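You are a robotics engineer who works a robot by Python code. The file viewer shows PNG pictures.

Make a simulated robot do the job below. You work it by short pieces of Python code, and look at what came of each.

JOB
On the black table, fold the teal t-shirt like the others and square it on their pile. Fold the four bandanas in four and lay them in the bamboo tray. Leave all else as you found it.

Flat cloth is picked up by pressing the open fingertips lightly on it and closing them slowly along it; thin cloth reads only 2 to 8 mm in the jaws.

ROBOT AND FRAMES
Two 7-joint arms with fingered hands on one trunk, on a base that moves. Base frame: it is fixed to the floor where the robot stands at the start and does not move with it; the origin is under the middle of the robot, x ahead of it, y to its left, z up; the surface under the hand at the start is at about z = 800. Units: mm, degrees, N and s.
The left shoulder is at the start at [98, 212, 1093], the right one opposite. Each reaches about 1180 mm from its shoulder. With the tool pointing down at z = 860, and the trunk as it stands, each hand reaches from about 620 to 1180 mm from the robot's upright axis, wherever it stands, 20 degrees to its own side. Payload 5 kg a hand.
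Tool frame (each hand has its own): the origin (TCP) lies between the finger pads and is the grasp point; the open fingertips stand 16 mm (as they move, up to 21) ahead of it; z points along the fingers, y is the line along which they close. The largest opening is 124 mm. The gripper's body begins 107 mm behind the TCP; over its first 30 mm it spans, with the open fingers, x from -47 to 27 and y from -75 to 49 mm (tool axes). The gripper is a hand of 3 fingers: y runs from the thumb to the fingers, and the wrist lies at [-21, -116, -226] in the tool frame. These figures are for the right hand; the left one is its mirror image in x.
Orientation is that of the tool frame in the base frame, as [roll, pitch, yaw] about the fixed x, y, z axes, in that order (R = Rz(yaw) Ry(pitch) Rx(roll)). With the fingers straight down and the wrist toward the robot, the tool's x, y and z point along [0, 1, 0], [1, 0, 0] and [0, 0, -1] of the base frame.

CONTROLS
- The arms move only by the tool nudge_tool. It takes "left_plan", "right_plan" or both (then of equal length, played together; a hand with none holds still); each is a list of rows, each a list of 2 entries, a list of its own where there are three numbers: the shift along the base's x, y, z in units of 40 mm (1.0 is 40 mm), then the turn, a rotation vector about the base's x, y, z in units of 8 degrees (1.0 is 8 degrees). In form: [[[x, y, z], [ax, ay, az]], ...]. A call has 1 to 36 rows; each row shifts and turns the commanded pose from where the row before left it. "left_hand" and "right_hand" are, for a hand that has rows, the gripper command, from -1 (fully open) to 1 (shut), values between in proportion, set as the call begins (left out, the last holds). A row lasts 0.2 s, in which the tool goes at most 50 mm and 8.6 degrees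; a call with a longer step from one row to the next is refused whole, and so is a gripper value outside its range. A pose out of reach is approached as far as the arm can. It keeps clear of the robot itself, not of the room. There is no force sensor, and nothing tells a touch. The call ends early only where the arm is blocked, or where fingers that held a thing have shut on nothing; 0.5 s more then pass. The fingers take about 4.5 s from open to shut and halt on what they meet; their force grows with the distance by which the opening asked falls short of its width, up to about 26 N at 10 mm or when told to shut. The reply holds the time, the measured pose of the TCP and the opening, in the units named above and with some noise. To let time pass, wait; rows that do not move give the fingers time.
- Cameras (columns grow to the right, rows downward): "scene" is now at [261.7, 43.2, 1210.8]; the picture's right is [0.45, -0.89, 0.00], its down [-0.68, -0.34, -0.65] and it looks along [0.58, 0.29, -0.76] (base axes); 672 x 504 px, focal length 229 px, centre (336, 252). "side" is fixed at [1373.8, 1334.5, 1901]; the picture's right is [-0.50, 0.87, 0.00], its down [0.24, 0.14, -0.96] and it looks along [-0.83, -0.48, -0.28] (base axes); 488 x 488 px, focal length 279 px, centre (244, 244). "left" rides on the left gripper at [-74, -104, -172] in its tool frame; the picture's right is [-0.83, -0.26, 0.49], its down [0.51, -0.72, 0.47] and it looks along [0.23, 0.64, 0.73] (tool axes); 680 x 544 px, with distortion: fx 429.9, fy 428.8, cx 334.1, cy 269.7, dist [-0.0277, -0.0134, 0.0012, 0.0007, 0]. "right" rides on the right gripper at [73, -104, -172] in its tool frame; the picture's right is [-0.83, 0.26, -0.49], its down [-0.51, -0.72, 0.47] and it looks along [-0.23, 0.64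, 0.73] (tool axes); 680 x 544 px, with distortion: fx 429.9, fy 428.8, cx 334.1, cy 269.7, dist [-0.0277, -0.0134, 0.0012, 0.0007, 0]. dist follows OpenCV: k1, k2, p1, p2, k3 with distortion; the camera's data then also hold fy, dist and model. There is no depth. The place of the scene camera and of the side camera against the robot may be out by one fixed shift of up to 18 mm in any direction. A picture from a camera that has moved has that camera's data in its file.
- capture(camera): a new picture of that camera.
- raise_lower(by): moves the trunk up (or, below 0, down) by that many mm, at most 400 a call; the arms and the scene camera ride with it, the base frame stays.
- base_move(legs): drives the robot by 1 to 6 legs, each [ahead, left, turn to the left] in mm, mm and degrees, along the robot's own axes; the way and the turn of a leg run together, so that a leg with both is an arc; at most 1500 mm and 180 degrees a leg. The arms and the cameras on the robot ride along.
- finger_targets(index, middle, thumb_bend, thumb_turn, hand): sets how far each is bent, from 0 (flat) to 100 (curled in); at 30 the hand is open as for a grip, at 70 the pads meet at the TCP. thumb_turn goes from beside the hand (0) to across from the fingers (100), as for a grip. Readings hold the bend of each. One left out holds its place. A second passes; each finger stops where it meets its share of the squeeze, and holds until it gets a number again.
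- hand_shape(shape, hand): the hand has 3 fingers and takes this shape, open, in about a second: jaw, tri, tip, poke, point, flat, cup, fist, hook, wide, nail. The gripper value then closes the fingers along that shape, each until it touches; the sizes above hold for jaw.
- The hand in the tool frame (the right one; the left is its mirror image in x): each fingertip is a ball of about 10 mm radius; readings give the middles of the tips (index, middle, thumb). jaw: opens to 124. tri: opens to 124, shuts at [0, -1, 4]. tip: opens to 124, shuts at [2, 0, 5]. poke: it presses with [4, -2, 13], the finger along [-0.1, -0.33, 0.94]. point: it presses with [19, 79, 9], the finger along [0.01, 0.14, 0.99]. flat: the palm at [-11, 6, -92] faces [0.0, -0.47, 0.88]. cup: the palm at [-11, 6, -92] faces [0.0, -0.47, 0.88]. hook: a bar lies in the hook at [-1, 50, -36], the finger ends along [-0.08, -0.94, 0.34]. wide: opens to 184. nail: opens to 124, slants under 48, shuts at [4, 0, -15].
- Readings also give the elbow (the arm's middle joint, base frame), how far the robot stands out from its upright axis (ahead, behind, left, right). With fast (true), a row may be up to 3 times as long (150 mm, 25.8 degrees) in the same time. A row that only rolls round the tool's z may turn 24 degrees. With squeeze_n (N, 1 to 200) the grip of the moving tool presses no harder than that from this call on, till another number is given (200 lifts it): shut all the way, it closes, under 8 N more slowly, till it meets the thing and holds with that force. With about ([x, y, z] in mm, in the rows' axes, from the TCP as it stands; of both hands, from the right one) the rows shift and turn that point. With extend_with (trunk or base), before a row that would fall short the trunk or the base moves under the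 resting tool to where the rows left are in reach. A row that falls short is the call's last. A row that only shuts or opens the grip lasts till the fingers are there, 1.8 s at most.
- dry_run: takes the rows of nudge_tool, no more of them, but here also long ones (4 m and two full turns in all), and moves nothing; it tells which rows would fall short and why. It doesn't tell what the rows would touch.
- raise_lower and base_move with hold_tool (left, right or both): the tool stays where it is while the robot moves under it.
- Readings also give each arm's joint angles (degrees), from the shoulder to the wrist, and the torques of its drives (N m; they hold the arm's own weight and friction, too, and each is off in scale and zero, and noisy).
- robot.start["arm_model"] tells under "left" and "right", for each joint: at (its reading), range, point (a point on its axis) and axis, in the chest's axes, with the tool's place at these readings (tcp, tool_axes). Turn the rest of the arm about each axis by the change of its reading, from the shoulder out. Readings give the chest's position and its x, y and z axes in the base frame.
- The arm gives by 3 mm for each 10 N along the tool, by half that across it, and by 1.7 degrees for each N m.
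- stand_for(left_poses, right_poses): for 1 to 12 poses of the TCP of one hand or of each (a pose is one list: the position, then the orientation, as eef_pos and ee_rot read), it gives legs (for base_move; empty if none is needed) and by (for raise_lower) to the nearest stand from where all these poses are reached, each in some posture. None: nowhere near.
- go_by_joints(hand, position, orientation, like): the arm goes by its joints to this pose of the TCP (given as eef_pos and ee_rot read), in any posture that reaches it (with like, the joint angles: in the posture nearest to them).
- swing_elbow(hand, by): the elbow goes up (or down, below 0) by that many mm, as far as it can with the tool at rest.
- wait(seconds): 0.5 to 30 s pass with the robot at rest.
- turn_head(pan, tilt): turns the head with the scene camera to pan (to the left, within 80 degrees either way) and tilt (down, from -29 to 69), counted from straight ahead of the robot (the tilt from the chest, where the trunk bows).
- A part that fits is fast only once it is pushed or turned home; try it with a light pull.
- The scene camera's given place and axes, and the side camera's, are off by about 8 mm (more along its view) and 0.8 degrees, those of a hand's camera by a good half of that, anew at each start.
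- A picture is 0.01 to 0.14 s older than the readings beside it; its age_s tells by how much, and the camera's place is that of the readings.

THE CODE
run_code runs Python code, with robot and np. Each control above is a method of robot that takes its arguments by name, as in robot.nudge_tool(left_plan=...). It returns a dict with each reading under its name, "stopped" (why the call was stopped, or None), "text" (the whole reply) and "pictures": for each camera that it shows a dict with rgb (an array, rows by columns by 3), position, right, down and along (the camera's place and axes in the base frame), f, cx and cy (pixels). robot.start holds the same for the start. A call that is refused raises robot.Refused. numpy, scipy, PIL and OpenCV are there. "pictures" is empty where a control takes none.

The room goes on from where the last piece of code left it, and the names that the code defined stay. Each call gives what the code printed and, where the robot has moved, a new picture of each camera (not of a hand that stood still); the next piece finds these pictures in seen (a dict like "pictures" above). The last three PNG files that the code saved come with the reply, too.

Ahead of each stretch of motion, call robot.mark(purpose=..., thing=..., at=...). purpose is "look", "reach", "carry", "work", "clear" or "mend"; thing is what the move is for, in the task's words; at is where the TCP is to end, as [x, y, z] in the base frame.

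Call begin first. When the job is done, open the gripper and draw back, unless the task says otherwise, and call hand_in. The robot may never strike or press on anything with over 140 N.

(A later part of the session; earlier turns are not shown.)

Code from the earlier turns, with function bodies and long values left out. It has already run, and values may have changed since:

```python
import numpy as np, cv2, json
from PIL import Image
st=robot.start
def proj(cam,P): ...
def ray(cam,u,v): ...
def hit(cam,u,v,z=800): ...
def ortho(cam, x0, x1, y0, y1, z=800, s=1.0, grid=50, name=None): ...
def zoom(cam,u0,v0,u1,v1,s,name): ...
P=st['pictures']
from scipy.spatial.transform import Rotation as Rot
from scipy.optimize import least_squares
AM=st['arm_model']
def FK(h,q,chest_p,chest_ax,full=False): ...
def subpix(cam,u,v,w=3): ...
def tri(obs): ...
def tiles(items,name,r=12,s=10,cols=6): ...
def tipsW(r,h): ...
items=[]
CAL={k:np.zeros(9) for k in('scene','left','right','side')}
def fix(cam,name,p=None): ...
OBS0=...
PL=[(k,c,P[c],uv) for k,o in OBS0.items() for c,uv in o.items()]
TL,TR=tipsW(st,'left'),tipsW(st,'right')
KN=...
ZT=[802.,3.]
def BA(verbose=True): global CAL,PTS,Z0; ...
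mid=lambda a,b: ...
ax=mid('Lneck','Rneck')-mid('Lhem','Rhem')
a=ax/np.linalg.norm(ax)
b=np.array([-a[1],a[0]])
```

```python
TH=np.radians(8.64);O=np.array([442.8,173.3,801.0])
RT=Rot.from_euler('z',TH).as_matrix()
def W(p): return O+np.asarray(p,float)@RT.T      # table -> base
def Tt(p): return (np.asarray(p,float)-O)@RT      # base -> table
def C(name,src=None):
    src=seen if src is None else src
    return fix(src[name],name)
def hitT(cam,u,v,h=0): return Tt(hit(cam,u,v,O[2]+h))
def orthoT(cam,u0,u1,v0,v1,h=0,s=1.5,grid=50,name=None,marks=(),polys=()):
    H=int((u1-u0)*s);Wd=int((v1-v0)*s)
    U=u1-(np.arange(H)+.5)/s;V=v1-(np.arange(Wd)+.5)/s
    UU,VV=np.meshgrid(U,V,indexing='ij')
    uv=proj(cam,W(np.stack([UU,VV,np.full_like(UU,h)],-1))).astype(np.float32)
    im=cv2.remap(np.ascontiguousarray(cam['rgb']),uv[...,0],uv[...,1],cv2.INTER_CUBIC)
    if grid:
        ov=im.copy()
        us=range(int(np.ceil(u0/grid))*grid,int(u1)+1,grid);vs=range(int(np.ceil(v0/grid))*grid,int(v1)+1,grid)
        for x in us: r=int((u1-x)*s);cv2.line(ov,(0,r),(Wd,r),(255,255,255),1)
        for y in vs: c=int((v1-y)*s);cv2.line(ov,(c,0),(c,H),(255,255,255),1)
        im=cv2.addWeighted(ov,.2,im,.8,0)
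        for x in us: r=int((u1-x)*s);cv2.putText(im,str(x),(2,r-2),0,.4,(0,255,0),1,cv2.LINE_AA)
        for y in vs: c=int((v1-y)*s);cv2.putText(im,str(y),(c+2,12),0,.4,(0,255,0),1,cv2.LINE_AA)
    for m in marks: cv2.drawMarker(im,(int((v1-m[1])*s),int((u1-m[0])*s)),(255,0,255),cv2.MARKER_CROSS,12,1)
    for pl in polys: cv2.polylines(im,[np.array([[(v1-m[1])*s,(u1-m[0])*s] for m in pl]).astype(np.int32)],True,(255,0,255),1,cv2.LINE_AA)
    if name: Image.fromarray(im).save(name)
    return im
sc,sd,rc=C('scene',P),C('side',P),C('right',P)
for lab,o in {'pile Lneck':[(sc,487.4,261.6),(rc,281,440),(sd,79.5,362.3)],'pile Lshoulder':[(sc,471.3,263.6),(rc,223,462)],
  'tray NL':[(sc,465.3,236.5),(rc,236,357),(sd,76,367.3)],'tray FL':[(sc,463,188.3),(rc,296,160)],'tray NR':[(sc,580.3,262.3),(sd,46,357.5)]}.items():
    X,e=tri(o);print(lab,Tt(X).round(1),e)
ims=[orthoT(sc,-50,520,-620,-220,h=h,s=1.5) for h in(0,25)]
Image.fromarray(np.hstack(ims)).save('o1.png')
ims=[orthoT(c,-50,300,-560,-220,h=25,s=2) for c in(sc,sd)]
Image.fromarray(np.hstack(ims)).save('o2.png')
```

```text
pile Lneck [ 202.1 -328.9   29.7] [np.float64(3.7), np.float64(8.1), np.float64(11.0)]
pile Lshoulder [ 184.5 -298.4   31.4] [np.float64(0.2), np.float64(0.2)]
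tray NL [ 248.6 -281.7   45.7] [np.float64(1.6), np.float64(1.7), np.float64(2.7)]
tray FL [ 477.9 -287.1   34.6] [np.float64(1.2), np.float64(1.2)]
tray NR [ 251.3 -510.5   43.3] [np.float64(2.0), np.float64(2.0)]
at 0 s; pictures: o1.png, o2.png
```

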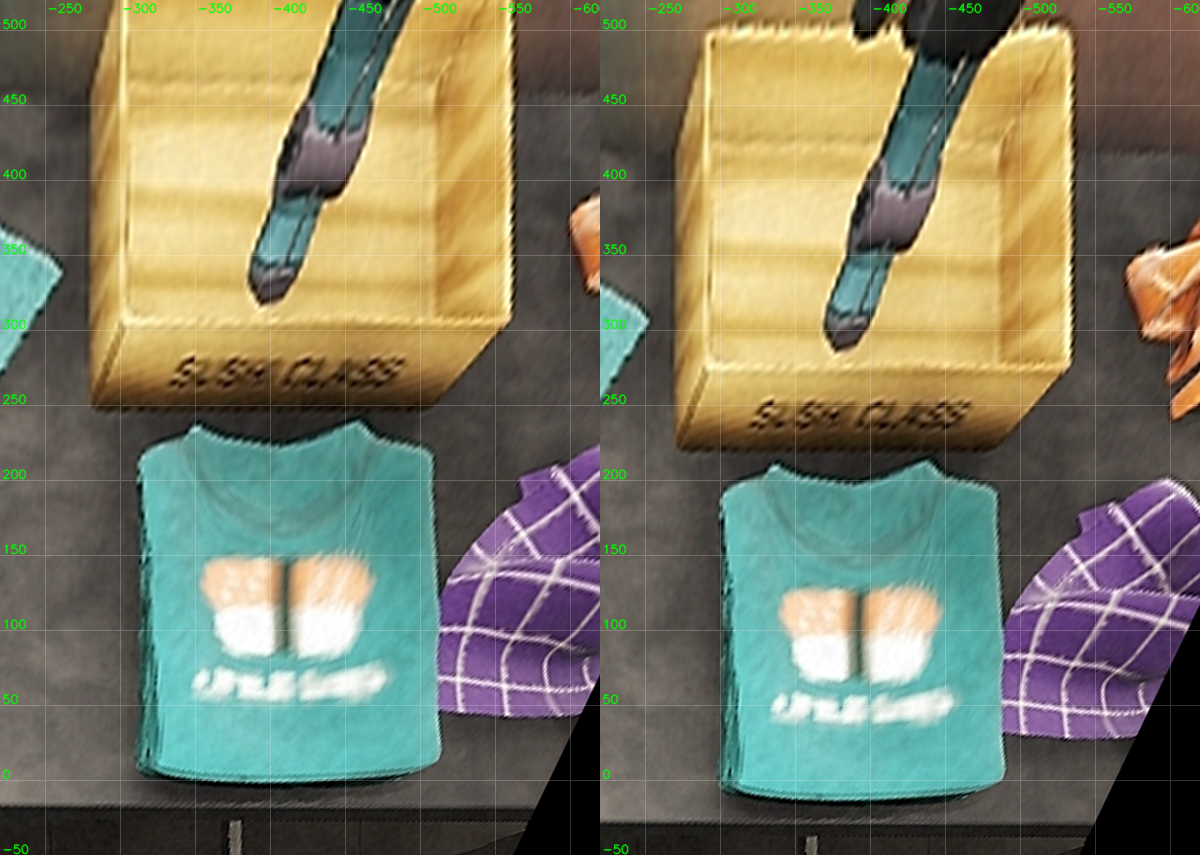

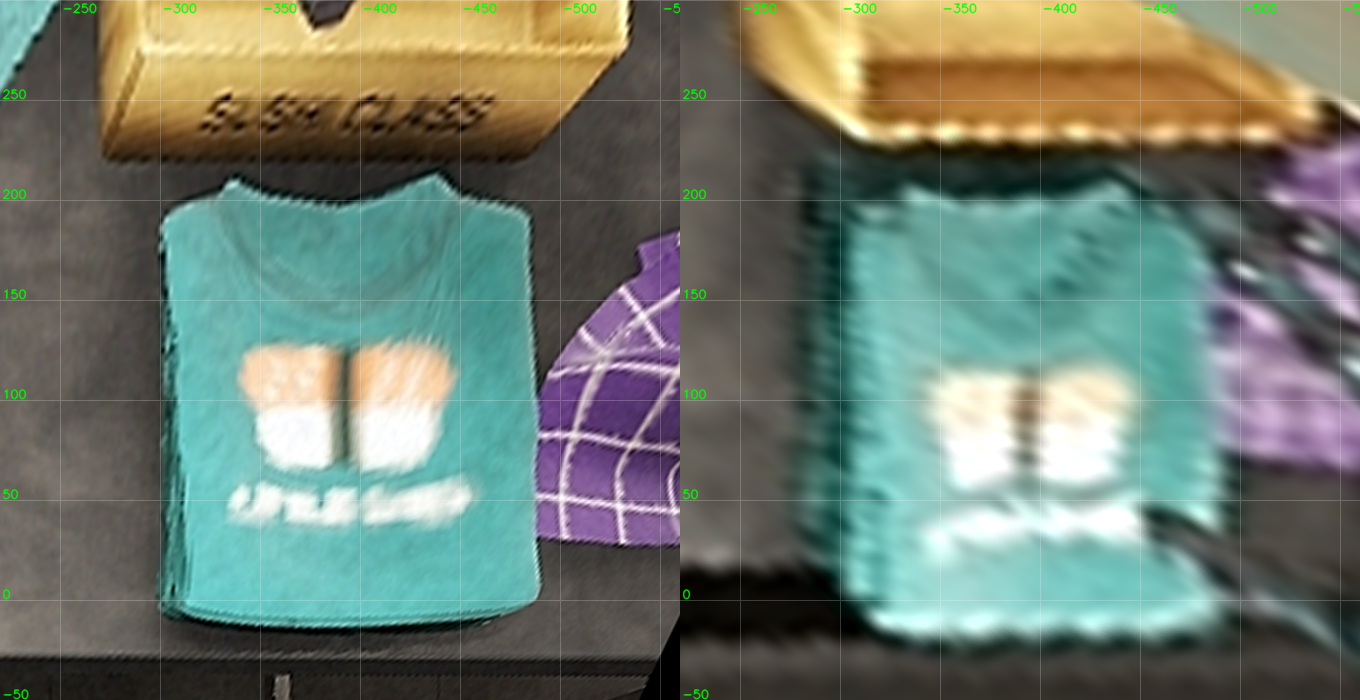

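```python
def Rh(yaw,tilt=0,axis=None,side=0):
    """tool orientation in the TABLE frame. yaw: direction of tool y (thumb->fingers) from +u, deg.
    tilt>0: fingers point toward tool y (wrist goes down on the thumb side). side: turn about tool y"""
    R0=np.array([[0,1,0],[1,0,0],[0,0,-1.]]).T
    R=Rot.from_euler('z',yaw,degrees=True).as_matrix()@R0
    R=R@Rot.from_euler('x',-tilt,degrees=True).as_matrix()@Rot.from_euler('y',side,degrees=True).as_matrix()
    return R
print(Rh(0,30).round(2))
def IK(h,p,R,cp,ca,q0,w=0.002):
    rg=np.array(AM[h]['range'],float);q0=np.clip(q0,rg[:,0]+1,rg[:,1]-1)
    def f(q):
        tp,tR=FK(h,q,cp,ca)
        return np.r_[(tp-p),Rot.from_matrix(tR@R.T).as_rotvec()*200,w*(q-q0), 0.05*np.maximum(0,15-(q-rg[:,0])),0.05*np.maximum(0,15-(rg[:,1]-q))]
    s=least_squares(f,q0,bounds=(rg[:,0],rg[:,1]),max_nfev=60)
    return s.x,np.linalg.norm(s.fun[:6]),np.minimum(s.x-rg[:,0],rg[:,1]-s.x)
poses={'L sleeve':('left',[335,235,15],Rh(-90)),'L sleeve end':('left',[335,-70,25],Rh(-90,-20)),
'R Lhem':('right',[25,140,15],Rh(90)),'R Lhem end':('right',[25,30,25],Rh(90,20)),
'L Rhem':('left',[25,-140,15],Rh(-90)),'R sleeve':('right',[335,-235,15],Rh(90)),
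'L hem0':('left',[25,70,15],Rh(0)),'L hemfar':('left',[440,70,25],Rh(0,-20)),'L hem-45':('left',[25,70,15],Rh(-45))}
for us,zs in[(-366,1093),(-366,1300),(-450,1300),(-450,1200)]:
    print(us,zs)
    cp=np.array([us-16.2,0,zs-801+11.7]);ca=st['chest axes']
    for k,(h,p,R) in poses.items():
        q,e,m=IK(h,np.array(p,float),R,cp,ca,np.array([80,45,-40,110,55,-70,40.]),0.01)
        el=FK(h,q,cp,ca,True)[2][3]
        print('  ',k,q.round(0),'err',e.round(1),'margin',m.min().round(0),'elbow',el.round(0))
def PW(p,R): return [*W(p).round(1),*Rot.from_matrix(RT@R).as_euler('xyz',degrees=True).round(1)]
r=robot.stand_for(left_poses=[PW(p,R) for h,p,R in poses.values() if h=='left'],right_poses=[PW(p,R) for h,p,R in poses.values() if h=='right'])
print(r['text'] if isinstance(r,dict) and 'text' in r else r)
```

```text
[[ 0.    0.87  0.5 ]
 [ 1.    0.    0.  ]
 [ 0.    0.5  -0.87]]
-366 1093
   L sleeve [ 92.  41. -41.  83.  93. -91. -58.] err 0.0 margin 24.0 elbow [-36. 507. 108.]
   L sleeve end [105.  12. -58.  77.  73. -96. -34.] err 0.0 margin 19.0 elbow [ 84. 284. 142.]
   R Lhem [ 91.  23. -62. 127.  69. -81.   0.] err 0.0 margin 17.0 elbow [  13. -372.   45.]
   R Lhem end [ 71.  42. -42. 134.  84. -64. -21.] err 0.0 margin 10.0 elbow [-129. -515.    6.]
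   L Rhem [ 91.  23. -62. 127.  69. -81.   0.] err 0.0 margin 17.0 elbow [ 13. 372.  45.]
   R sleeve [ 93.  41. -41.  83.  94. -91. -58.] err 0.0 margin 24.0 elbow [ -36. -507.  108.]
   L hem0 [ 110.   42.  -82.  144.   51. -105.   94.] err 33.6 margin 0.0 elbow [  0. 506. 194.]
   L hemfar [105.  20. -54.  73.  50. -96.  39.] err 0.0 margin 19.0 elbow [ 71. 347. 146.]
   L hem-45 [ 86.  53. -56. 144.  59. -79.  35.] err 15.1 margin 0.0 elbow [-115.  578.  111.]
-366 1300
   L sleeve [ 79.  35. -38.  74.  84. -83. -71.] err 0.0 margin 32.0 elbow [-70. 469. 223.]
   L sleeve end [ 93.  11. -63.  70.  65. -82. -41.] err 0.0 margin 33.0 elbow [ 44. 276. 258.]
   R Lhem [ 77.  27. -72. 117.  56. -65. -12.] err 0.0 margin 27.0 elbow [ -65. -400.  176.]
   R Lhem end [ 58.  43. -52. 121.  79. -50. -42.] err 0.0 margin 23.0 elbow [-205. -520.  169.]
   L Rhem [ 77.  27. -72. 117.  56. -65. -12.] err 0.0 margin 27.0 elbow [-65. 400. 176.]
   R sleeve [ 80.  36. -40.  74.  86. -82. -71.] err 0.0 margin 33.0 elbow [ -69. -474.  229.]
   L hem0 [ 54.  41. -59. 138.   2. -94.  67.] err 0.0 margin 6.0 elbow [-230.  500.  140.]
   L hemfar [ 93.  18. -56.  65.  42. -81.  36.] err 0.0 margin 34.0 elbow [ 34. 328. 261.]
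   L hem-45 [ 60.  52. -59. 135.  30. -63.  28.] err 0.0 margin 9.0 elbow [-221.  571.  217.]
-450 1300
   L sleeve [ 90.  28. -43.  52.  85. -83. -81.] err 0.0 margin 32.0 elbow [-82. 411. 265.]
   L sleeve end [ 98.   2. -58.  47.  63. -81. -55.] err 0.0 margin 25.0 elbow [-16. 200. 294.]
   R Lhem [ 79.  24. -67. 107.  63. -66. -22.] err 0.0 margin 37.0 elbow [-130. -378.  183.]
   R Lhem end [ 61.  36. -45. 111.  83. -58. -49.] err 0.0 margin 33.0 elbow [-259. -473.  145.]
   L Rhem [ 79.  24. -67. 107.  63. -66. -22.] err 0.0 margin 37.0 elbow [-130.  378.  183.]
   R sleeve [ 90.  27. -43.  52.  85. -83. -81.] err 0.0 margin 32.0 elbow [ -82. -410.  263.]
   L hem0 [ 61.  39. -57. 130.   9. -90.  64.] err 0.0 margin 14.0 elbow [-268.  487.  151.]
   L hemfar [101.   7. -55.  37.  44. -72.  25.] err 0.0 margin 30.0 elbow [ -7. 241. 318.]
   L hem-45 [ 66.  49. -58. 126.  38. -61.  21.] err 0.0 margin 18.0 elbow [-262.  551.  216.]
-450 1200
   L sleeve [ 94.  30. -42.  60.  87. -89. -73.] err 0.0 margin 26.0 elbow [-77. 433. 195.]
   L sleeve end [103.   5. -57.  54.  66. -88. -50.] err 0.0 margin 27.0 elbow [ -1. 220. 230.]
   R Lhem [ 85.  24. -63. 112.  67. -73. -16.] err 0.0 margin 32.0 elbow [ -99. -375.  115.]
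   R Lhem end [ 66.  37. -43. 118.  84. -63. -39.] err 0.0 margin 26.0 elbow [-226. -482.   72.]
   L Rhem [ 85.  24. -63. 112.  67. -73. -16.] err 0.0 margin 32.0 elbow [-99. 375. 115.]
   R sleeve [ 94.  30. -42.  60.  87. -89. -73.] err 0.0 margin 26.0 elbow [ -77. -433.  195.]
   L hem0 [  71.   39.  -56.  136.   19. -101.   67.] err 0.0 margin 8.0 elbow [-210.  491.   91.]
   L hemfar [105.  10. -55.  46.  46. -81.  27.] err 0.0 margin 33.0 elbow [  3. 267. 250.]
   L hem-45 [ 73.  49. -54. 132.  46. -70.  24.] err 0.0 margin 12.0 elbow [-232.  556.  146.]
legs: [[150.0, 225.0, 0.0], [0.0, 0.0, 15.0]]
by: 200.0
at 0 s; pictures: scene, side
```

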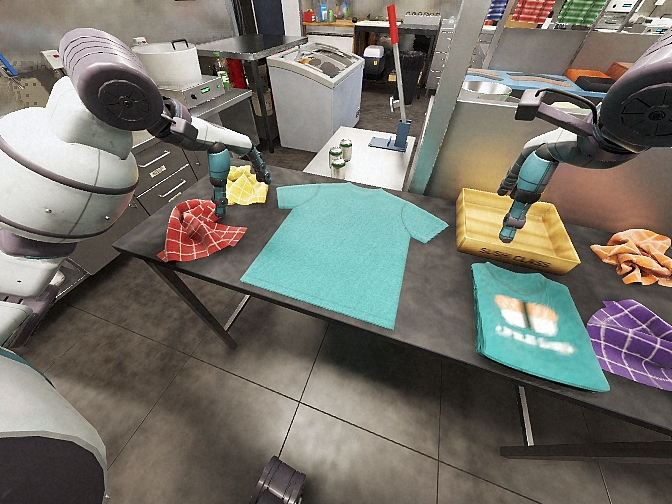

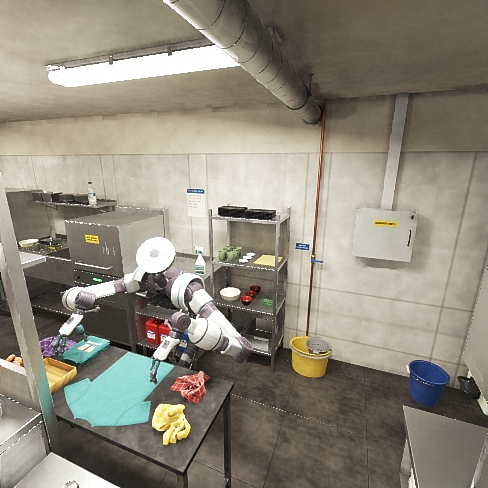

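```python
LAST=st
def show(r,keys=('t','left_eef_pos','left_ee_rot','left_finger_gap','right_eef_pos','right_ee_rot','right_finger_gap')):
    global LAST
    LAST=r
    print('t',r['t'],'stopped',r['stopped'])
    for h in('left','right'):
        R=RT.T@Rot.from_euler('xyz',r[h+'_ee_rot'],degrees=True).as_matrix()
        print(' ',h,'T',Tt(r[h+'_eef_pos']).round(1),'y',R[:,1].round(2),'z',R[:,2].round(2),'gap',r[h+'_finger_gap'],'bend',r[h+'_bend'],'q',np.round(r[h+'_joint angles']).astype(int).tolist(),'elb',Tt(r[h+'_elbow']).round(0))
robot.mark(purpose='reach',thing='teal t-shirt',at=list(W([200,100,120])))
r=robot.raise_lower(by=220,hold_tool='both');print(r['text'])
r=robot.base_move(legs=[[-10,85,8.8]]);print(r['text'])
show(r)
```

```text
t: 3.9
left_eef_pos: [558.7, 413.8, 907.2]
left_ee_rot: [-179.5, -0.1, 89.8]
left_finger_gap: 123.6
left_shape: jaw
left_bend: [30.0, 30.0, 30.0, 97.0]
left_fingertips: [[-9.0, 71.3, 3.9], [16.4, 71.4, 4.7], [0.4, -71.9, 1.8]]
left_joint angles: [13.5, 43.4, 9.2, 125.0, 38.2, -80.2, 17.6]
left_joint torques: [12.32, 15.96, 14.67, 10.13, 0.12, 0.75, -0.38]
left_elbow: [49.0, 545.0, 969.1]
right_eef_pos: [705.2, -99.4, 954.5]
right_ee_rot: [179.8, 0.0, 90.3]
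right_finger_gap: 123.8
right_shape: jaw
right_bend: [30.0, 30.0, 30.0, 97.0]
right_fingertips: [[9.4, 70.8, 3.6], [-15.5, 72.0, 5.6], [-0.1, -71.8, 2.0]]
right_joint angles: [87.1, 44.0, -79.8, 113.7, 38.3, -77.9, 71.2]
right_joint torques: [39.98, 4.15, 19.82, 3.39, -1.13, 0.69, -0.07]
right_elbow: [392.2, -518.0, 1180.0]
trunk travel left (down, up): [-502.0, 61.0]
robot x, y, heading: [-0.7, -1.4, -0.2]
stands out: [800.0, 260.0, 640.0, 600.0]
chest position: [29.8, -0.1, 1320.8]
chest axes: [[0.9433, -0.0001, -0.332], [0.0, 1.0, 0.0], [0.332, 0.0, 0.9433]]
head pan, tilt: [26.7, 49.5]
t: 6.0
left_eef_pos: [472.1, 577.6, 908.3]
left_ee_rot: [-179.5, -0.1, 98.7]
left_finger_gap: 123.6
left_shape: jaw
left_bend: [30.0, 30.0, 30.0, 97.0]
left_fingertips: [[-9.0, 71.3, 3.9], [16.4, 71.4, 4.7], [0.4, -71.9, 1.8]]
left_joint angles: [13.5, 43.5, 9.2, 125.1, 38.3, -80.2, 17.6]
left_joint torques: [11.75, 14.59, 13.73, 10.37, -0.04, 0.75, -0.34]
left_elbow: [-51.9, 630.1, 968.7]
right_eef_pos: [695.3, 93.1, 955.4]
right_ee_rot: [179.7, 0.0, 99.2]
right_finger_gap: 123.8
right_shape: jaw
right_bend: [30.0, 30.0, 30.0, 97.0]
right_fingertips: [[9.4, 70.8, 3.6], [-15.5, 72.0, 5.6], [-0.1, -71.8, 2.0]]
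right_joint angles: [87.1, 44.0, -79.8, 113.8, 38.3, -77.9, 71.2]
right_joint torques: [39.69, 3.68, 20.79, 3.49, -0.9, 0.63, 0.13]
right_elbow: [450.0, -369.0, 1180.0]
trunk travel left (down, up): [-501.0, 63.0]
robot x, y, heading: [-19.1, 82.9, 8.4]
stands out: [800.0, 260.0, 640.0, 600.0]
chest position: [12.9, 87.6, 1321.1]
chest axes: [[0.9321, 0.1447, -0.332], [-0.1532, 0.9882, 0.0004], [0.3281, 0.0504, 0.9433]]
head pan, tilt: [26.7, 49.5]
t 6.0 stopped None
  left T [ 89.7 395.3 107.3] y [ 1.    0.   -0.01] z [-0.01  0.   -1.  ] gap 123.6 bend [30.0, 30.0, 30.0, 97.0] q [14, 44, 9, 125, 38, -80, 18] elb [-420.  526.  168.]
  right T [ 237.6 -117.2  154.4] y [1.   0.01 0.01] z [ 0.01  0.   -1.  ] gap 123.8 bend [30.0, 30.0, 30.0, 97.0] q [87, 44, -80, 114, 38, -78, 71] elb [ -74. -537.  379.]
at 6 s; pictures: scene, right, left, side
```

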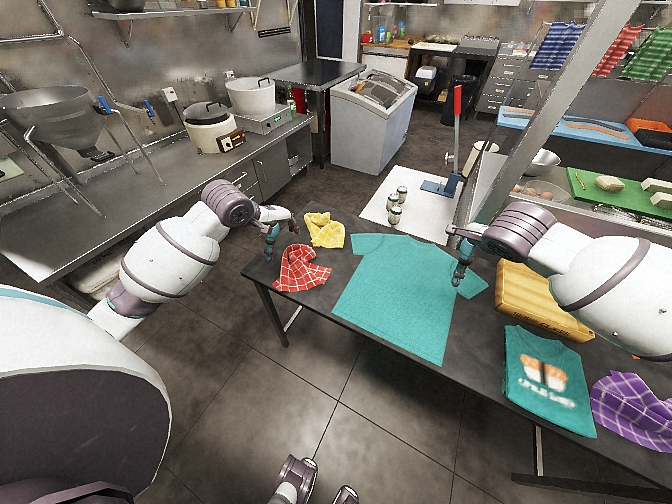

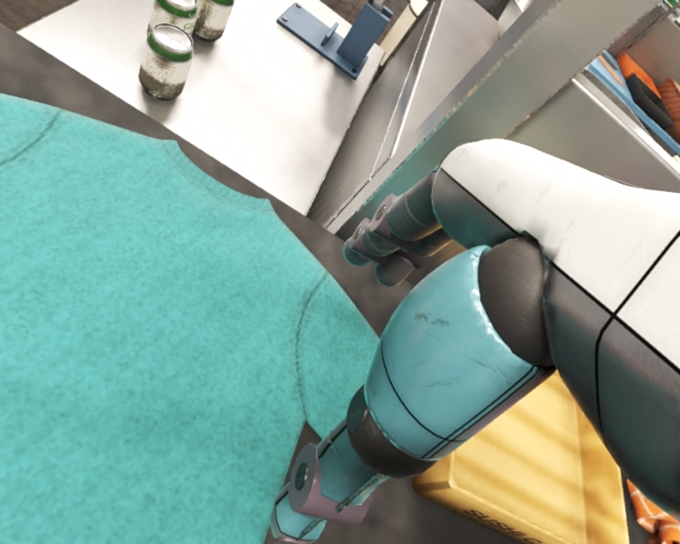

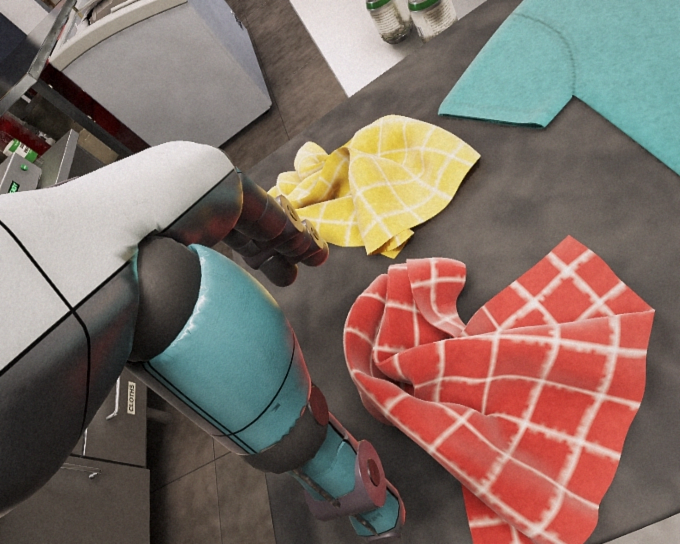

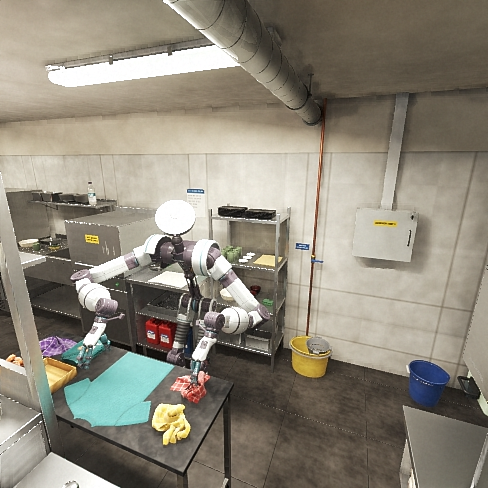

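```python
P1={k:v for k,v in seen.items()}
robot.mark(purpose='look',thing='teal t-shirt and pile',at=list(LAST['right_eef_pos']))
r=robot.turn_head(pan=-3,tilt=42);show(r)
P2=r['pictures'];print(P2.keys())
print(Tt(P2['scene']['position']))
def predtiles(src,name,r=10,s=10,cols=7,which=None):
    items=[]
    for c,cam in src:
        for k,v in PTS.items():
            if which and k not in which: continue
            u,w=proj(fix(cam,c),[*v,Z0])
            H,Wd=cam['rgb'].shape[:2]
            if 3<u<Wd-3 and 3<w<H-3: items.append((cam,u,w,k+c[:2]))
    tiles(items,name,r=r,s=s,cols=cols)
    return [(i[3],round(i[1],1),round(i[2],1)) for i in items]
print(predtiles([('left',P1['left']),('right',P1['right']),('scene',P1['scene']),('scene',P2['scene'])],'t1.png'))
orthoT(C('scene',P2),-60,520,-800,620,s=1.05,name='o1.png');
```

```text
t 7.3 stopped None
  left T [ 89.7 395.7 107.3] y [ 1.    0.   -0.01] z [-0.01  0.   -1.  ] gap 123.6 bend [30.0, 30.0, 30.0, 97.0] q [14, 44, 9, 125, 38, -80, 18] elb [-420.  526.  168.]
  right T [ 237.6 -116.8  154.7] y [1.   0.01 0.01] z [ 0.01  0.   -1.  ] gap 123.8 bend [30.0, 30.0, 30.0, 97.0] q [87, 44, -80, 114, 38, -78, 71] elb [ -74. -537.  379.]
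dict_keys([])
Traceback (most recent call last):
  File "code9", line 6, in <module>
    print(Tt(P2['scene']['position']))
             ~~^^^^^^^^^
KeyError: 'scene'
at 7 s; pictures: scene, side
```

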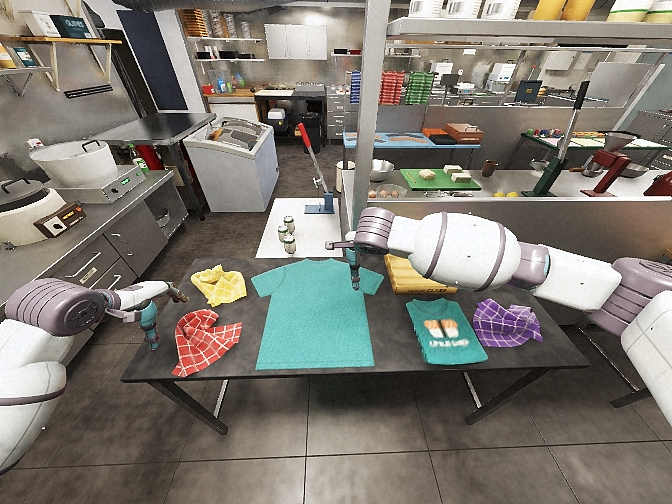

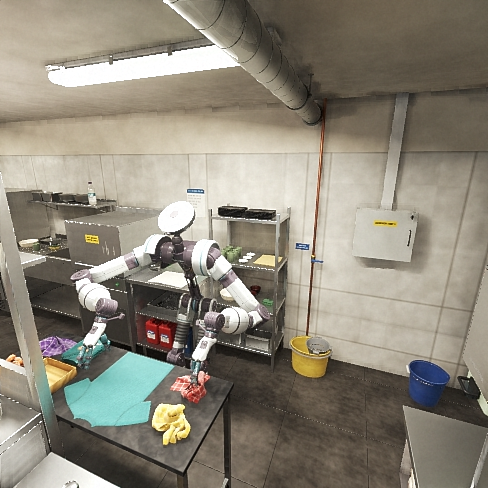

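```python
P2=dict(seen)
print(Tt(P2['scene']['position']),P2['scene']['along'])
def predtiles(src,name,r=10,s=10,cols=7,which=None):
    items=[]
    for c,cam in src:
        for k,v in PTS.items():
            if which and k not in which: continue
            u,w=proj(fix(cam,c),[*v,Z0])
            H,Wd=cam['rgb'].shape[:2]
            if 3<u<Wd-3 and 3<w<H-3: items.append((cam,u,w,k+c[:2]))
    tiles(items,name,r=r,s=s,cols=cols)
    return [(i[3],round(float(i[1]),1),round(float(i[2]),1)) for i in items]
print(predtiles([('left',P1['left']),('right',P1['right']),('scene',P1['scene']),('scene',P2['scene'])],'t1.png'))
orthoT(C('scene',P2),-60,520,-800,620,s=1.05,name='o1.png');
```

```text
[-265.27977889  -24.42537432  662.5       ] [ 0.7396  0.0771 -0.6687]
[('Lpitle', 574.5, 93.1), ('Lslle', 545.3, 126.2), ('Lstle', 434.3, 112.0), ('Lneckri', 176.2, 143.4), ('Rneckri', 266.9, 200.9), ('Rpitri', 304.8, 422.4), ('Rslri', 337.2, 460.6), ('Rstri', 409.4, 390.4), ('Lhemsc', 330.6, 311.7), ('Lnecksc', 407.4, 233.9), ('Lpitsc', 363.2, 254.9), ('Lslsc', 353.1, 254.2), ('Lstsc', 349.5, 233.7), ('Rhemsc', 440.8, 366.6), ('Rnecksc', 433.0, 242.6), ('Rpitsc', 456.5, 291.0), ('Rslsc', 467.7, 299.4), ('Rstsc', 488.4, 285.0), ('Lhemsc', 254.8, 369.5), ('Lnecksc', 305.9, 258.1), ('Lpitsc', 270.8, 294.4), ('Lslsc', 260.2, 297.9), ('Lstsc', 249.6, 278.6), ('Rhemsc', 374.4, 366.1), ('Rnecksc', 330.3, 257.6), ('Rpitsc', 363.1, 292.1), ('Rslsc', 373.8, 295.3), ('Rstsc', 384.1, 276.3)]
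at 7 s; pictures: t1.png, o1.png
```

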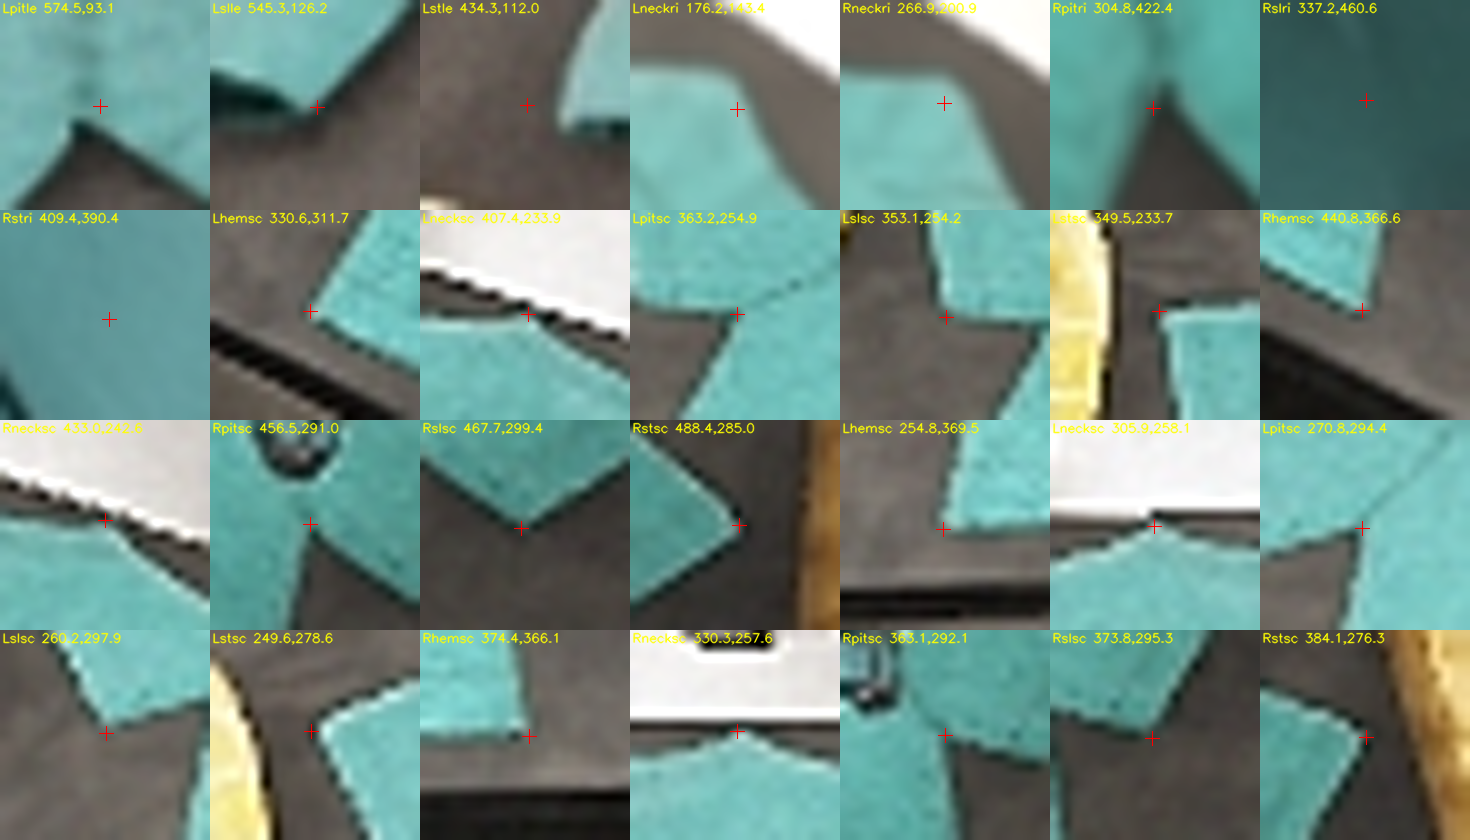

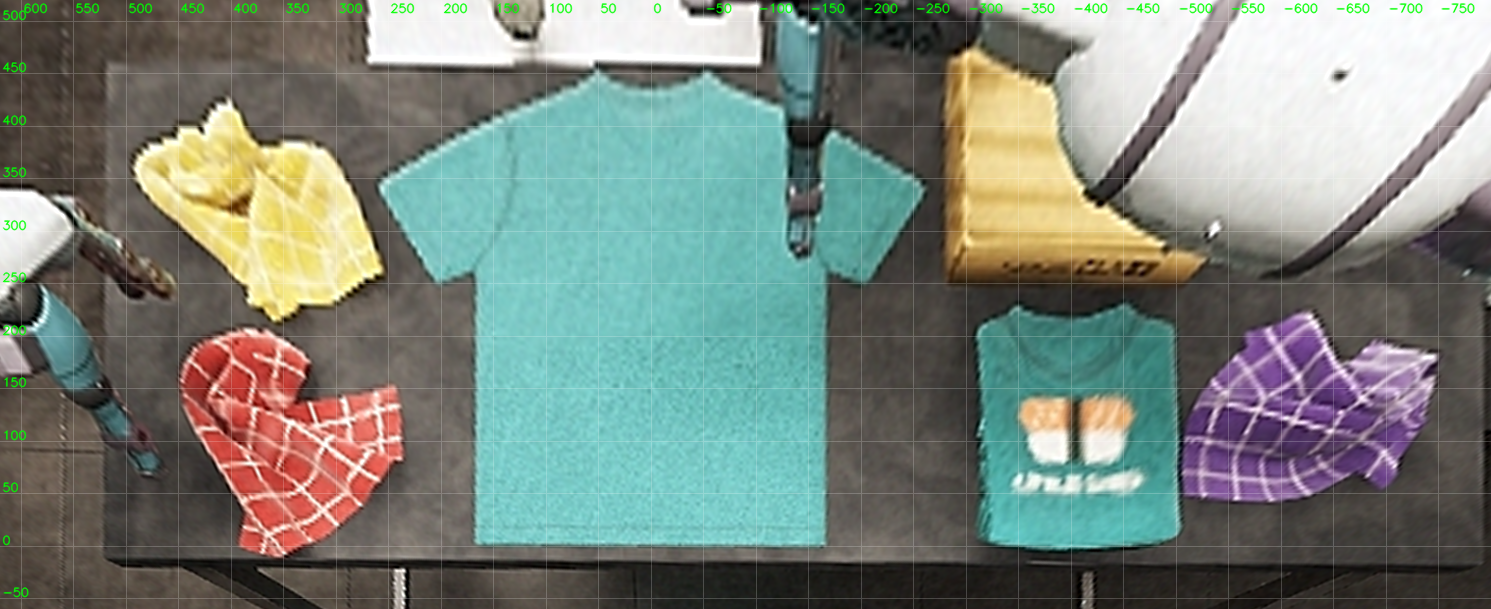

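```python
PL+=[('Lpit','left',P1['left'],(572.3,94.5)),('Lsl','left',P1['left'],(545,126.5)),('Lst','left',P1['left'],(437.5,114.5)),
 ('Lneck','right',P1['right'],(175.8,139.8)),('Rneck','right',P1['right'],(268.2,198.2)),('Rpit','right',P1['right'],(305.7,419.8)),
 ('Lhem','scene',P1['scene'],(330.7,312.2)),('Rhem','scene',P1['scene'],(441,366.8)),('Rst','scene',P1['scene'],(488.8,285.4)),('Lst','scene',P1['scene'],(349.5,234.1)),
 ('Lhem','scene',P2['scene'],(254.8,369.5)),('Rhem','scene',P2['scene'],(374.2,366)),('Rst','scene',P2['scene'],(384,276.2)),('Lst','scene',P2['scene'],(250,278.5)),('Rneck','scene',P2['scene'],(330.3,257.6))]
BA()
print({k:Tt([*v,Z0]).round(1).tolist() for k,v in PTS.items()})
from scipy.spatial.transform import Slerp
from scipy.interpolate import PchipInterpolator, CubicSpline
def meas(h,r=None):
    r=LAST if r is None else r
    return Tt(r[h+'_eef_pos']),RT.T@Rot.from_euler('xyz',r[h+'_ee_rot'],degrees=True).as_matrix()
CMD={h:meas(h) for h in('left','right')}
def resync(hs=('left','right')):
    for h in hs: CMD[h]=meas(h)
def dense(h,wps,start=None):
    p0,R0=CMD[h] if start is None else start
    ps=[np.array(p0,float)];Rs=[R0]
    for w in wps:
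        ps.append(np.array(w[0],float));Rs.append(Rs[-1] if w[1] is None else w[1])
    ps=np.array(ps);rs=Rot.from_matrix(np.array(Rs))
    d=np.array([max(np.linalg.norm(ps[i+1]-ps[i]),np.degrees((rs[i+1]*rs[i].inv()).magnitude())*5.5,1e-3) for i in range(len(ps)-1)])
    s=np.r_[0,np.cumsum(d)]/d.sum()
    return PchipInterpolator(s,ps),Slerp(s,rs),d.sum()
def ease(n,a=0.25):
    t=(np.arange(n)+.5)/n;v=np.minimum(1,np.minimum(t,1-t)/a+.12);return np.clip(np.cumsum(v)/v.sum(),0,1)
def sample(h,wps,n,start=None):
    f,g,L=dense(h,wps,start);s=ease(n);return list(zip(f(s),g(s).as_matrix()))
def rows(h,poses,start=None):
    p,R=CMD[h] if start is None else start;out=[]
    for q,Q in poses:
        out.append([(RT@(np.asarray(q,float)-p)/40).tolist(),(np.degrees(RT@Rot.from_matrix(Q@R.T).as_rotvec())/8).tolist()]);p,R=np.asarray(q,float),Q
    return out
def okrows(rw,vmax=47): return all(np.linalg.norm(a)*40<=vmax and np.linalg.norm(b)*8<=8.4 for a,b in rw)
def plan(L=None,R=None,v=40,n=None):
    hs={h:w for h,w in(('left',L),('right',R)) if w}
    k=n or 2
    while True:
        ps={h:sample(h,w,k) for h,w in hs.items()}
        if all(okrows(rows(h,ps[h]),min(v,49)) for h in hs): return ps
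        k+=1
def dry(ps):
    n=len(next(iter(ps.values())))
    step=int(np.ceil(n/36));sub={h:(p[step-1::step] if n%step==0 else p[step-1::step]+[p[-1]]) for h,p in ps.items()}
    r=robot.dry_run(**{h+'_plan':rows(h,p) for h,p in sub.items()});return r['text']
TIPS=[]
def play(ps,gl=None,gr=None,quiet=False,**kw):
    global LAST
    n=len(next(iter(ps.values())));i=0
    nch=int(np.ceil(n/36));ch=int(np.ceil(n/nch))
    while i<n:
        a={h+'_plan':rows(h,p[i:i+ch]) for h,p in ps.items()}
        if gl is not None and 'left' in ps: a['left_hand']=gl
        if gr is not None and 'right' in ps: a['right_hand']=gr
        r=robot.nudge_tool(**a,**kw);LAST=r
        for h,p in ps.items(): CMD[h]=(np.array(p[i:i+ch][-1][0],float),p[i:i+ch][-1][1])
        i+=ch
        if r['stopped']:
            print('STOPPED',r['stopped']);print(r['text'][:600]);break
    for h in ps: TIPS.append((h,r[h+'_finger_gap'],r[h+'_bend'],r[h+'_fingertips']))
    if not quiet: brief(r,ps.keys())
    return r
def brief(r,hs=('left','right')):
    for h in hs:
        p,R=meas(h,r);e=np.degrees(Rot.from_matrix(R@CMD[h][1].T).as_rotvec())
        print(f"t{r['t']} {h} T",p.round(1),'dev',(p-CMD[h][0]).round(1),e.round(1),'gap',r[h+'_finger_gap'],'bend',r[h+'_bend'],'tips',(p+np.array(r[h+'_fingertips'])@R.T).round(1).tolist(),'q',np.round(r[h+'_joint angles']).astype(int).tolist(),'elb',Tt(r[h+'_elbow']).round(0))
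def go(L=None,R=None,gl=None,gr=None,v=40,n=None,check=True,**kw):
    ps=plan(L,R,v,n)
    if check:
        t=dry(ps)
        if not t.lower().startswith(OKTXT): print('DRY:',t);raise RuntimeError('dry run not ok')
    return play(ps,gl,gr,**kw)
ps=plan([([250,270,120],Rh(-65)),([336,225,50],Rh(-90))],[([70,70,110],Rh(65)),([22,133,50],Rh(90))])
print(len(ps['left']));print(dry(ps))
```

```text
z 800.7 rms 0.55
scene [ 4.57 -0.6  -3.04  0.54  0.28 -0.99  0.31 -8.94  2.55]
left [ 0.28  0.38 -1.74  0.12 -0.4  -0.52 -0.22  0.01  0.17]
right [-1.23 -2.3   2.42 -0.85 -0.   -0.07  1.29  0.05 -0.23]
side [ 0.22 -0.94  2.53 -0.   -0.   -0.29 -3.86 -1.31  2.05]
{'Lhem': [418.6, 337.5], 'Lneck': [882.8, 293.0], 'Lpit': [676.8, 379.0], 'Lsl': [656.8, 410.6], 'Lst': [737.8, 481.6], 'Rhem': [467.3, 7.9], 'Rneck': [898.6, 189.2], 'Rpit': [728.5, 46.2], 'Rsl': [717.8, 7.1], 'Rst': [816.9, -35.2]}
[-0.4  1.2 -0.6 -0.   0.1 -0.4  0.1 -0.2  1.1 -0.1  0.1  0.3  0.4 -1.
 -0.4 -0.2]
{'Lhem': [0.8, 166.0, -0.3], 'Lneck': [453.0, 52.3, -0.3], 'Lpit': [262.2, 168.2, -0.3], 'Lsl': [247.2, 202.5, -0.3], 'Lst': [338.0, 260.5, -0.3], 'Rhem': [-0.7, -167.2, -0.3], 'Rneck': [453.0, -52.8, -0.3], 'Rpit': [263.4, -168.6, -0.3], 'Rsl': [246.9, -205.6, -0.3], 'Rst': [338.5, -262.3, -0.3]}
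14
every row is in reach
left fingertips at the last pose, as now bent (base frame): [[743.0, 375.0, 847.0], [768.0, 378.0, 846.0], [731.0, 517.0, 849.0]]
right fingertips at the last pose, as now bent (base frame): [[425.0, 377.0, 847.0], [450.0, 382.0, 846.0], [455.0, 237.0, 849.0]]
at 7 s; pictures: scene, side
```

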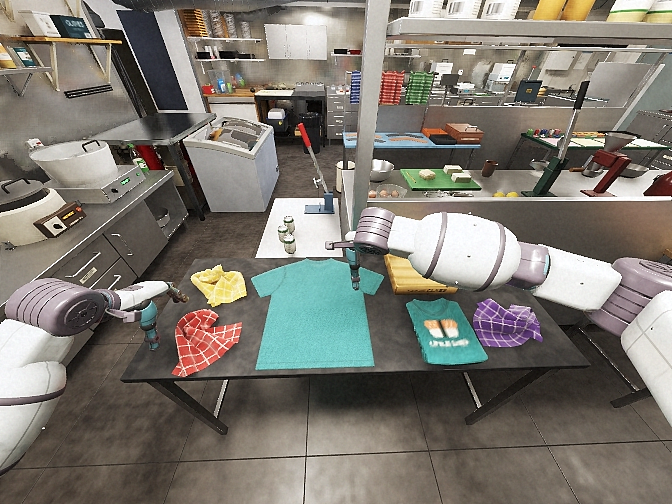

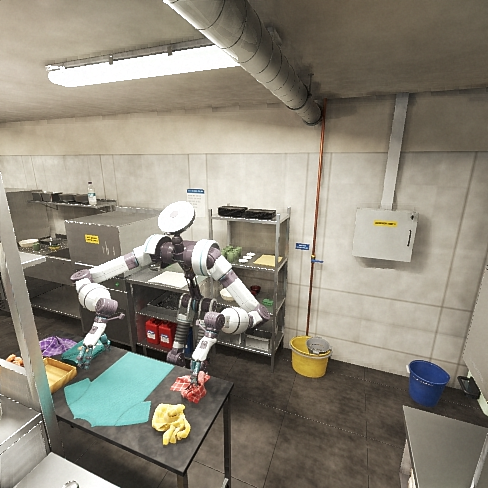

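```python
OKTXT='every row is in reach'
robot.mark(purpose='reach',thing='teal t-shirt, left sleeve and left hem corner',at=list(W([336,225,45])))
ps=plan([([250,270,120],Rh(-65)),([336,224,45],Rh(-90))],[([70,70,110],Rh(65)),([22,132,45],Rh(90))],n=17)
r=play(ps,0.38,0.38)
print(r['text'])
```

```text
t11.2 left T [335.5 224.3  44.3] dev [-0.5  0.3 -0.7] [0.2 0.2 0.2] gap 38.1 bend [58.0, 58.0, 57.0, 100.0] tips [[327.5, 195.4, 39.6], [351.0, 194.6, 39.5], [335.7, 256.2, 40.7]] q [66, 27, -30, 62, 76, -90, -77] elb [-82. 393. 240.]
t11.2 right T [ 21.8 131.9  44.9] dev [-0.2 -0.1 -0.1] [-0.1 -0.1  0.1] gap 38.5 bend [57.0, 58.0, 58.0, 100.0] tips [[13.6, 160.9, 39.8], [36.6, 161.0, 40.1], [21.6, 103.0, 40.9]] q [88, 27, -98, 112, 68, -44, -3] elb [  -7. -417.  351.]
t: 11.2
left_eef_pos: [740.8, 445.5, 845.3]
left_ee_rot: [-179.8, 0.2, 8.8]
left_finger_gap: 38.1
left_shape: jaw
left_bend: [58.0, 58.0, 57.0, 100.0]
left_fingertips: [[-8.1, 28.9, 4.6], [15.4, 29.8, 4.6], [0.3, -31.8, 3.7]]
left_joint angles: [66.4, 26.9, -30.0, 61.5, 75.9, -90.2, -77.2]
left_joint torques: [34.98, 5.4, 13.74, 11.46, 1.44, -0.1, -0.44]
left_elbow: [303.1, 550.0, 1041.0]
right_eef_pos: [444.5, 307.0, 845.9]
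right_ee_rot: [-179.9, 0.1, -171.3]
right_finger_gap: 38.5
right_shape: jaw
right_bend: [57.0, 58.0, 58.0, 100.0]
right_fingertips: [[8.1, 29.0, 5.0], [-14.9, 29.1, 4.8], [0.2, -28.9, 4.1]]
right_joint angles: [88.4, 27.1, -97.7, 111.7, 67.8, -44.5, -3.1]
right_joint torques: [38.81, -1.84, 19.5, 4.66, 0.17, 1.4, 0.25]
right_elbow: [498.9, -240.0, 1151.9]
left joints allow a turn about the tool's z of: [100.0, -130.0]
right joints allow a turn about the tool's z of: [150.0, -180.0]
trunk travel left (down, up): [-501.0, 63.0]
robot x, y, heading: [-19.1, 83.0, 8.4]
stands out: [880.0, 260.0, 500.0, 480.0]
chest position: [12.9, 88.1, 1321.0]
chest axes: [[0.9321, 0.1446, -0.3321], [-0.1532, 0.9882, 0.0], [0.3282, 0.0509, 0.9432]]
head pan, tilt: [-2.9, 42.0]
at 11 s; pictures: scene, right, left, side
```

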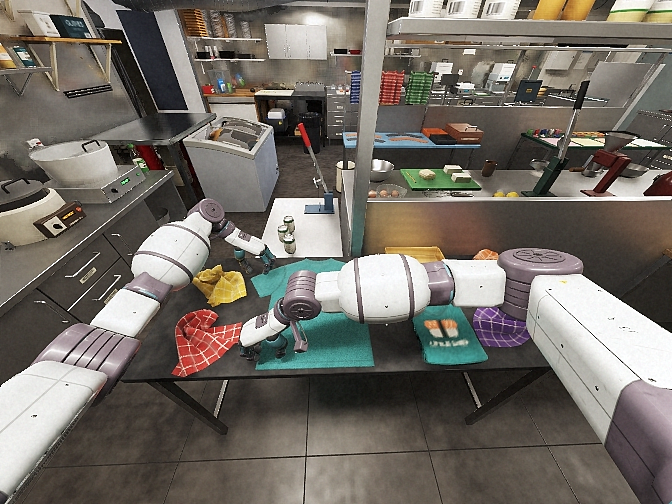

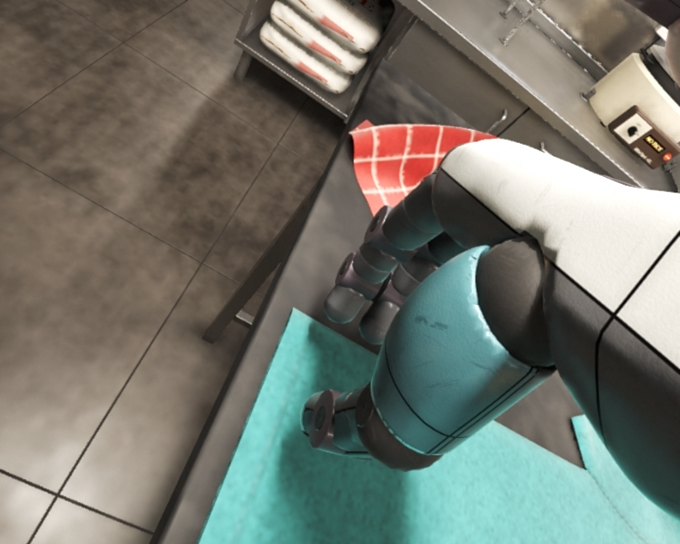

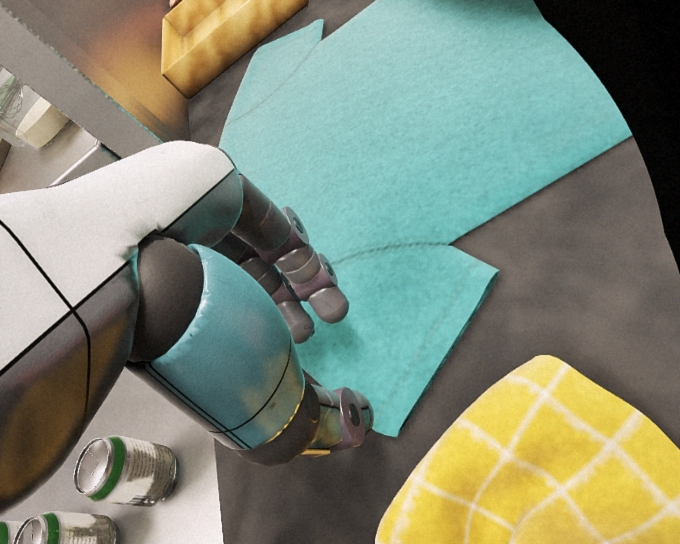

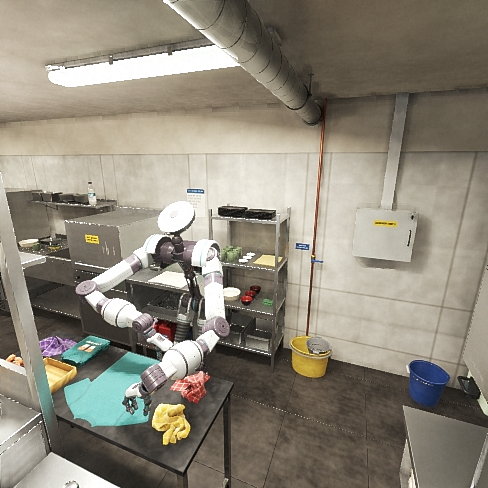

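```python
for h,k in(('left','Lst'),('right','Lhem')):
    pass
print('sleeve tip by left cam',hitT(C('left'),398,437,1).round(1),'low',hitT(C('left'),500,270,1).round(1),'hem by right cam',hitT(C('right'),294,307,1).round(1))
r=go([([336,222,20],None)],[([21,132,20],None)],n=4,check=False)
print(r['left_joint torques'],r['right_joint torques'])
for z in(18,16.5,15):
    r=play({'left':[([336,222,z],CMD['left'][1])],'right':[([21,132,z],CMD['right'][1])]})
    print(r['left_joint torques'],r['right_joint torques'])
```

```text
sleeve tip by left cam [328.8 259.3   1. ] low [241.  201.1   1. ] hem by right cam [  1.5 171.3   1. ]
t12.3 left T [335.7 221.9  19.4] dev [-0.3 -0.1 -0.6] [0.2 0.2 0.3] gap 38.1 bend [58.0, 58.0, 57.0, 100.0] tips [[327.8, 193.0, 14.7], [351.3, 192.2, 14.6], [335.9, 253.7, 15.8]] q [66, 26, -30, 59, 75, -88, -79] elb [-82. 387. 233.]
t12.3 right T [ 20.5 131.9  19.3] dev [-0.5 -0.1 -0.7] [-0.1 -0.1 -0. ] gap 38.5 bend [57.0, 58.0, 58.0, 100.0] tips [[12.4, 160.9, 14.2], [35.4, 161.0, 14.5], [20.2, 103.0, 15.3]] q [86, 27, -98, 110, 66, -43, -4] elb [ -12. -414.  336.]
[33.61, 5.21, 12.54, 11.49, 1.38, -0.1, -0.42] [38.75, -0.85, 18.18, 5.91, 0.17, 1.34, 0.19]
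t12.8 left T [335.8 221.6  17.6] dev [-0.2 -0.4 -0.4] [0.2 0.1 0.2] gap 38.1 bend [58.0, 58.0, 57.0, 100.0] tips [[327.8, 192.7, 12.9], [351.3, 191.8, 12.9], [336.0, 253.4, 14.0]] q [66, 26, -30, 59, 75, -88, -79] elb [-83. 386. 233.]
t12.8 right T [ 20.5 131.7  18.9] dev [-0.5 -0.3  0.9] [-0.1 -0.1 -0. ] gap 38.5 bend [57.0, 58.0, 58.0, 100.0] tips [[12.4, 160.7, 13.8], [35.4, 160.8, 14.1], [20.3, 102.8, 14.9]] q [86, 27, -98, 110, 66, -43, -4] elb [ -12. -414.  336.]
[34.65, 5.33, 12.93, 11.06, 1.34, -0.09, -0.35] [37.76, -2.2, 17.05, 5.73, 0.29, 1.35, 0.14]
t13.5 left T [335.7 221.6  16.5] dev [-0.3 -0.4  0. ] [0.2 0.1 0.2] gap 38.1 bend [58.0, 58.0, 57.0, 100.0] tips [[327.7, 192.7, 11.8], [351.2, 191.8, 11.8], [335.9, 253.4, 12.9]] q [66, 26, -30, 59, 75, -88, -79] elb [-83. 386. 233.]
t13.5 right T [ 20.5 131.7  18.5] dev [-0.5 -0.3  2. ] [-0.1 -0.1 -0. ] gap 38.4 bend [57.0, 58.0, 58.0, 100.0] tips [[12.4, 160.7, 13.4], [35.4, 160.8, 13.7], [20.3, 102.8, 14.5]] q [86, 27, -98, 110, 66, -43, -4] elb [ -12. -414.  335.]
[34.75, 5.78, 13.53, 11.88, 1.4, -0.07, -0.46] [37.07, -0.7, 15.97, 5.63, 0.02, 0.91, 0.15]
t14.1 left T [335.5 221.6  15.2] dev [-0.5 -0.4  0.2] [0.2 0.1 0.2] gap 38.1 bend [58.0, 58.0, 57.0, 100.0] tips [[327.5, 192.7, 10.5], [351.0, 191.9, 10.5], [335.7, 253.4, 11.6]] q [66, 26, -30, 59, 75, -88, -80] elb [-83. 386. 232.]
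t14.1 right T [ 20.3 131.8  18.4] dev [-0.7 -0.2  3.4] [-0.2 -0.1 -0. ] gap 37.9 bend [58.0, 58.0, 58.0, 100.0] tips [[13.0, 159.9, 12.4], [35.3, 160.9, 13.5], [20.1, 102.9, 14.4]] q [86, 27, -98, 110, 66, -43, -4] elb [ -12. -413.  335.]
[35.01, 6.07, 12.5, 11.21, 1.48, -0.11, -0.37] [35.74, -0.14, 14.62, 4.14, 0.15, 0.81, 0.04]
at 14 s; pictures: scene, right, left, side
```

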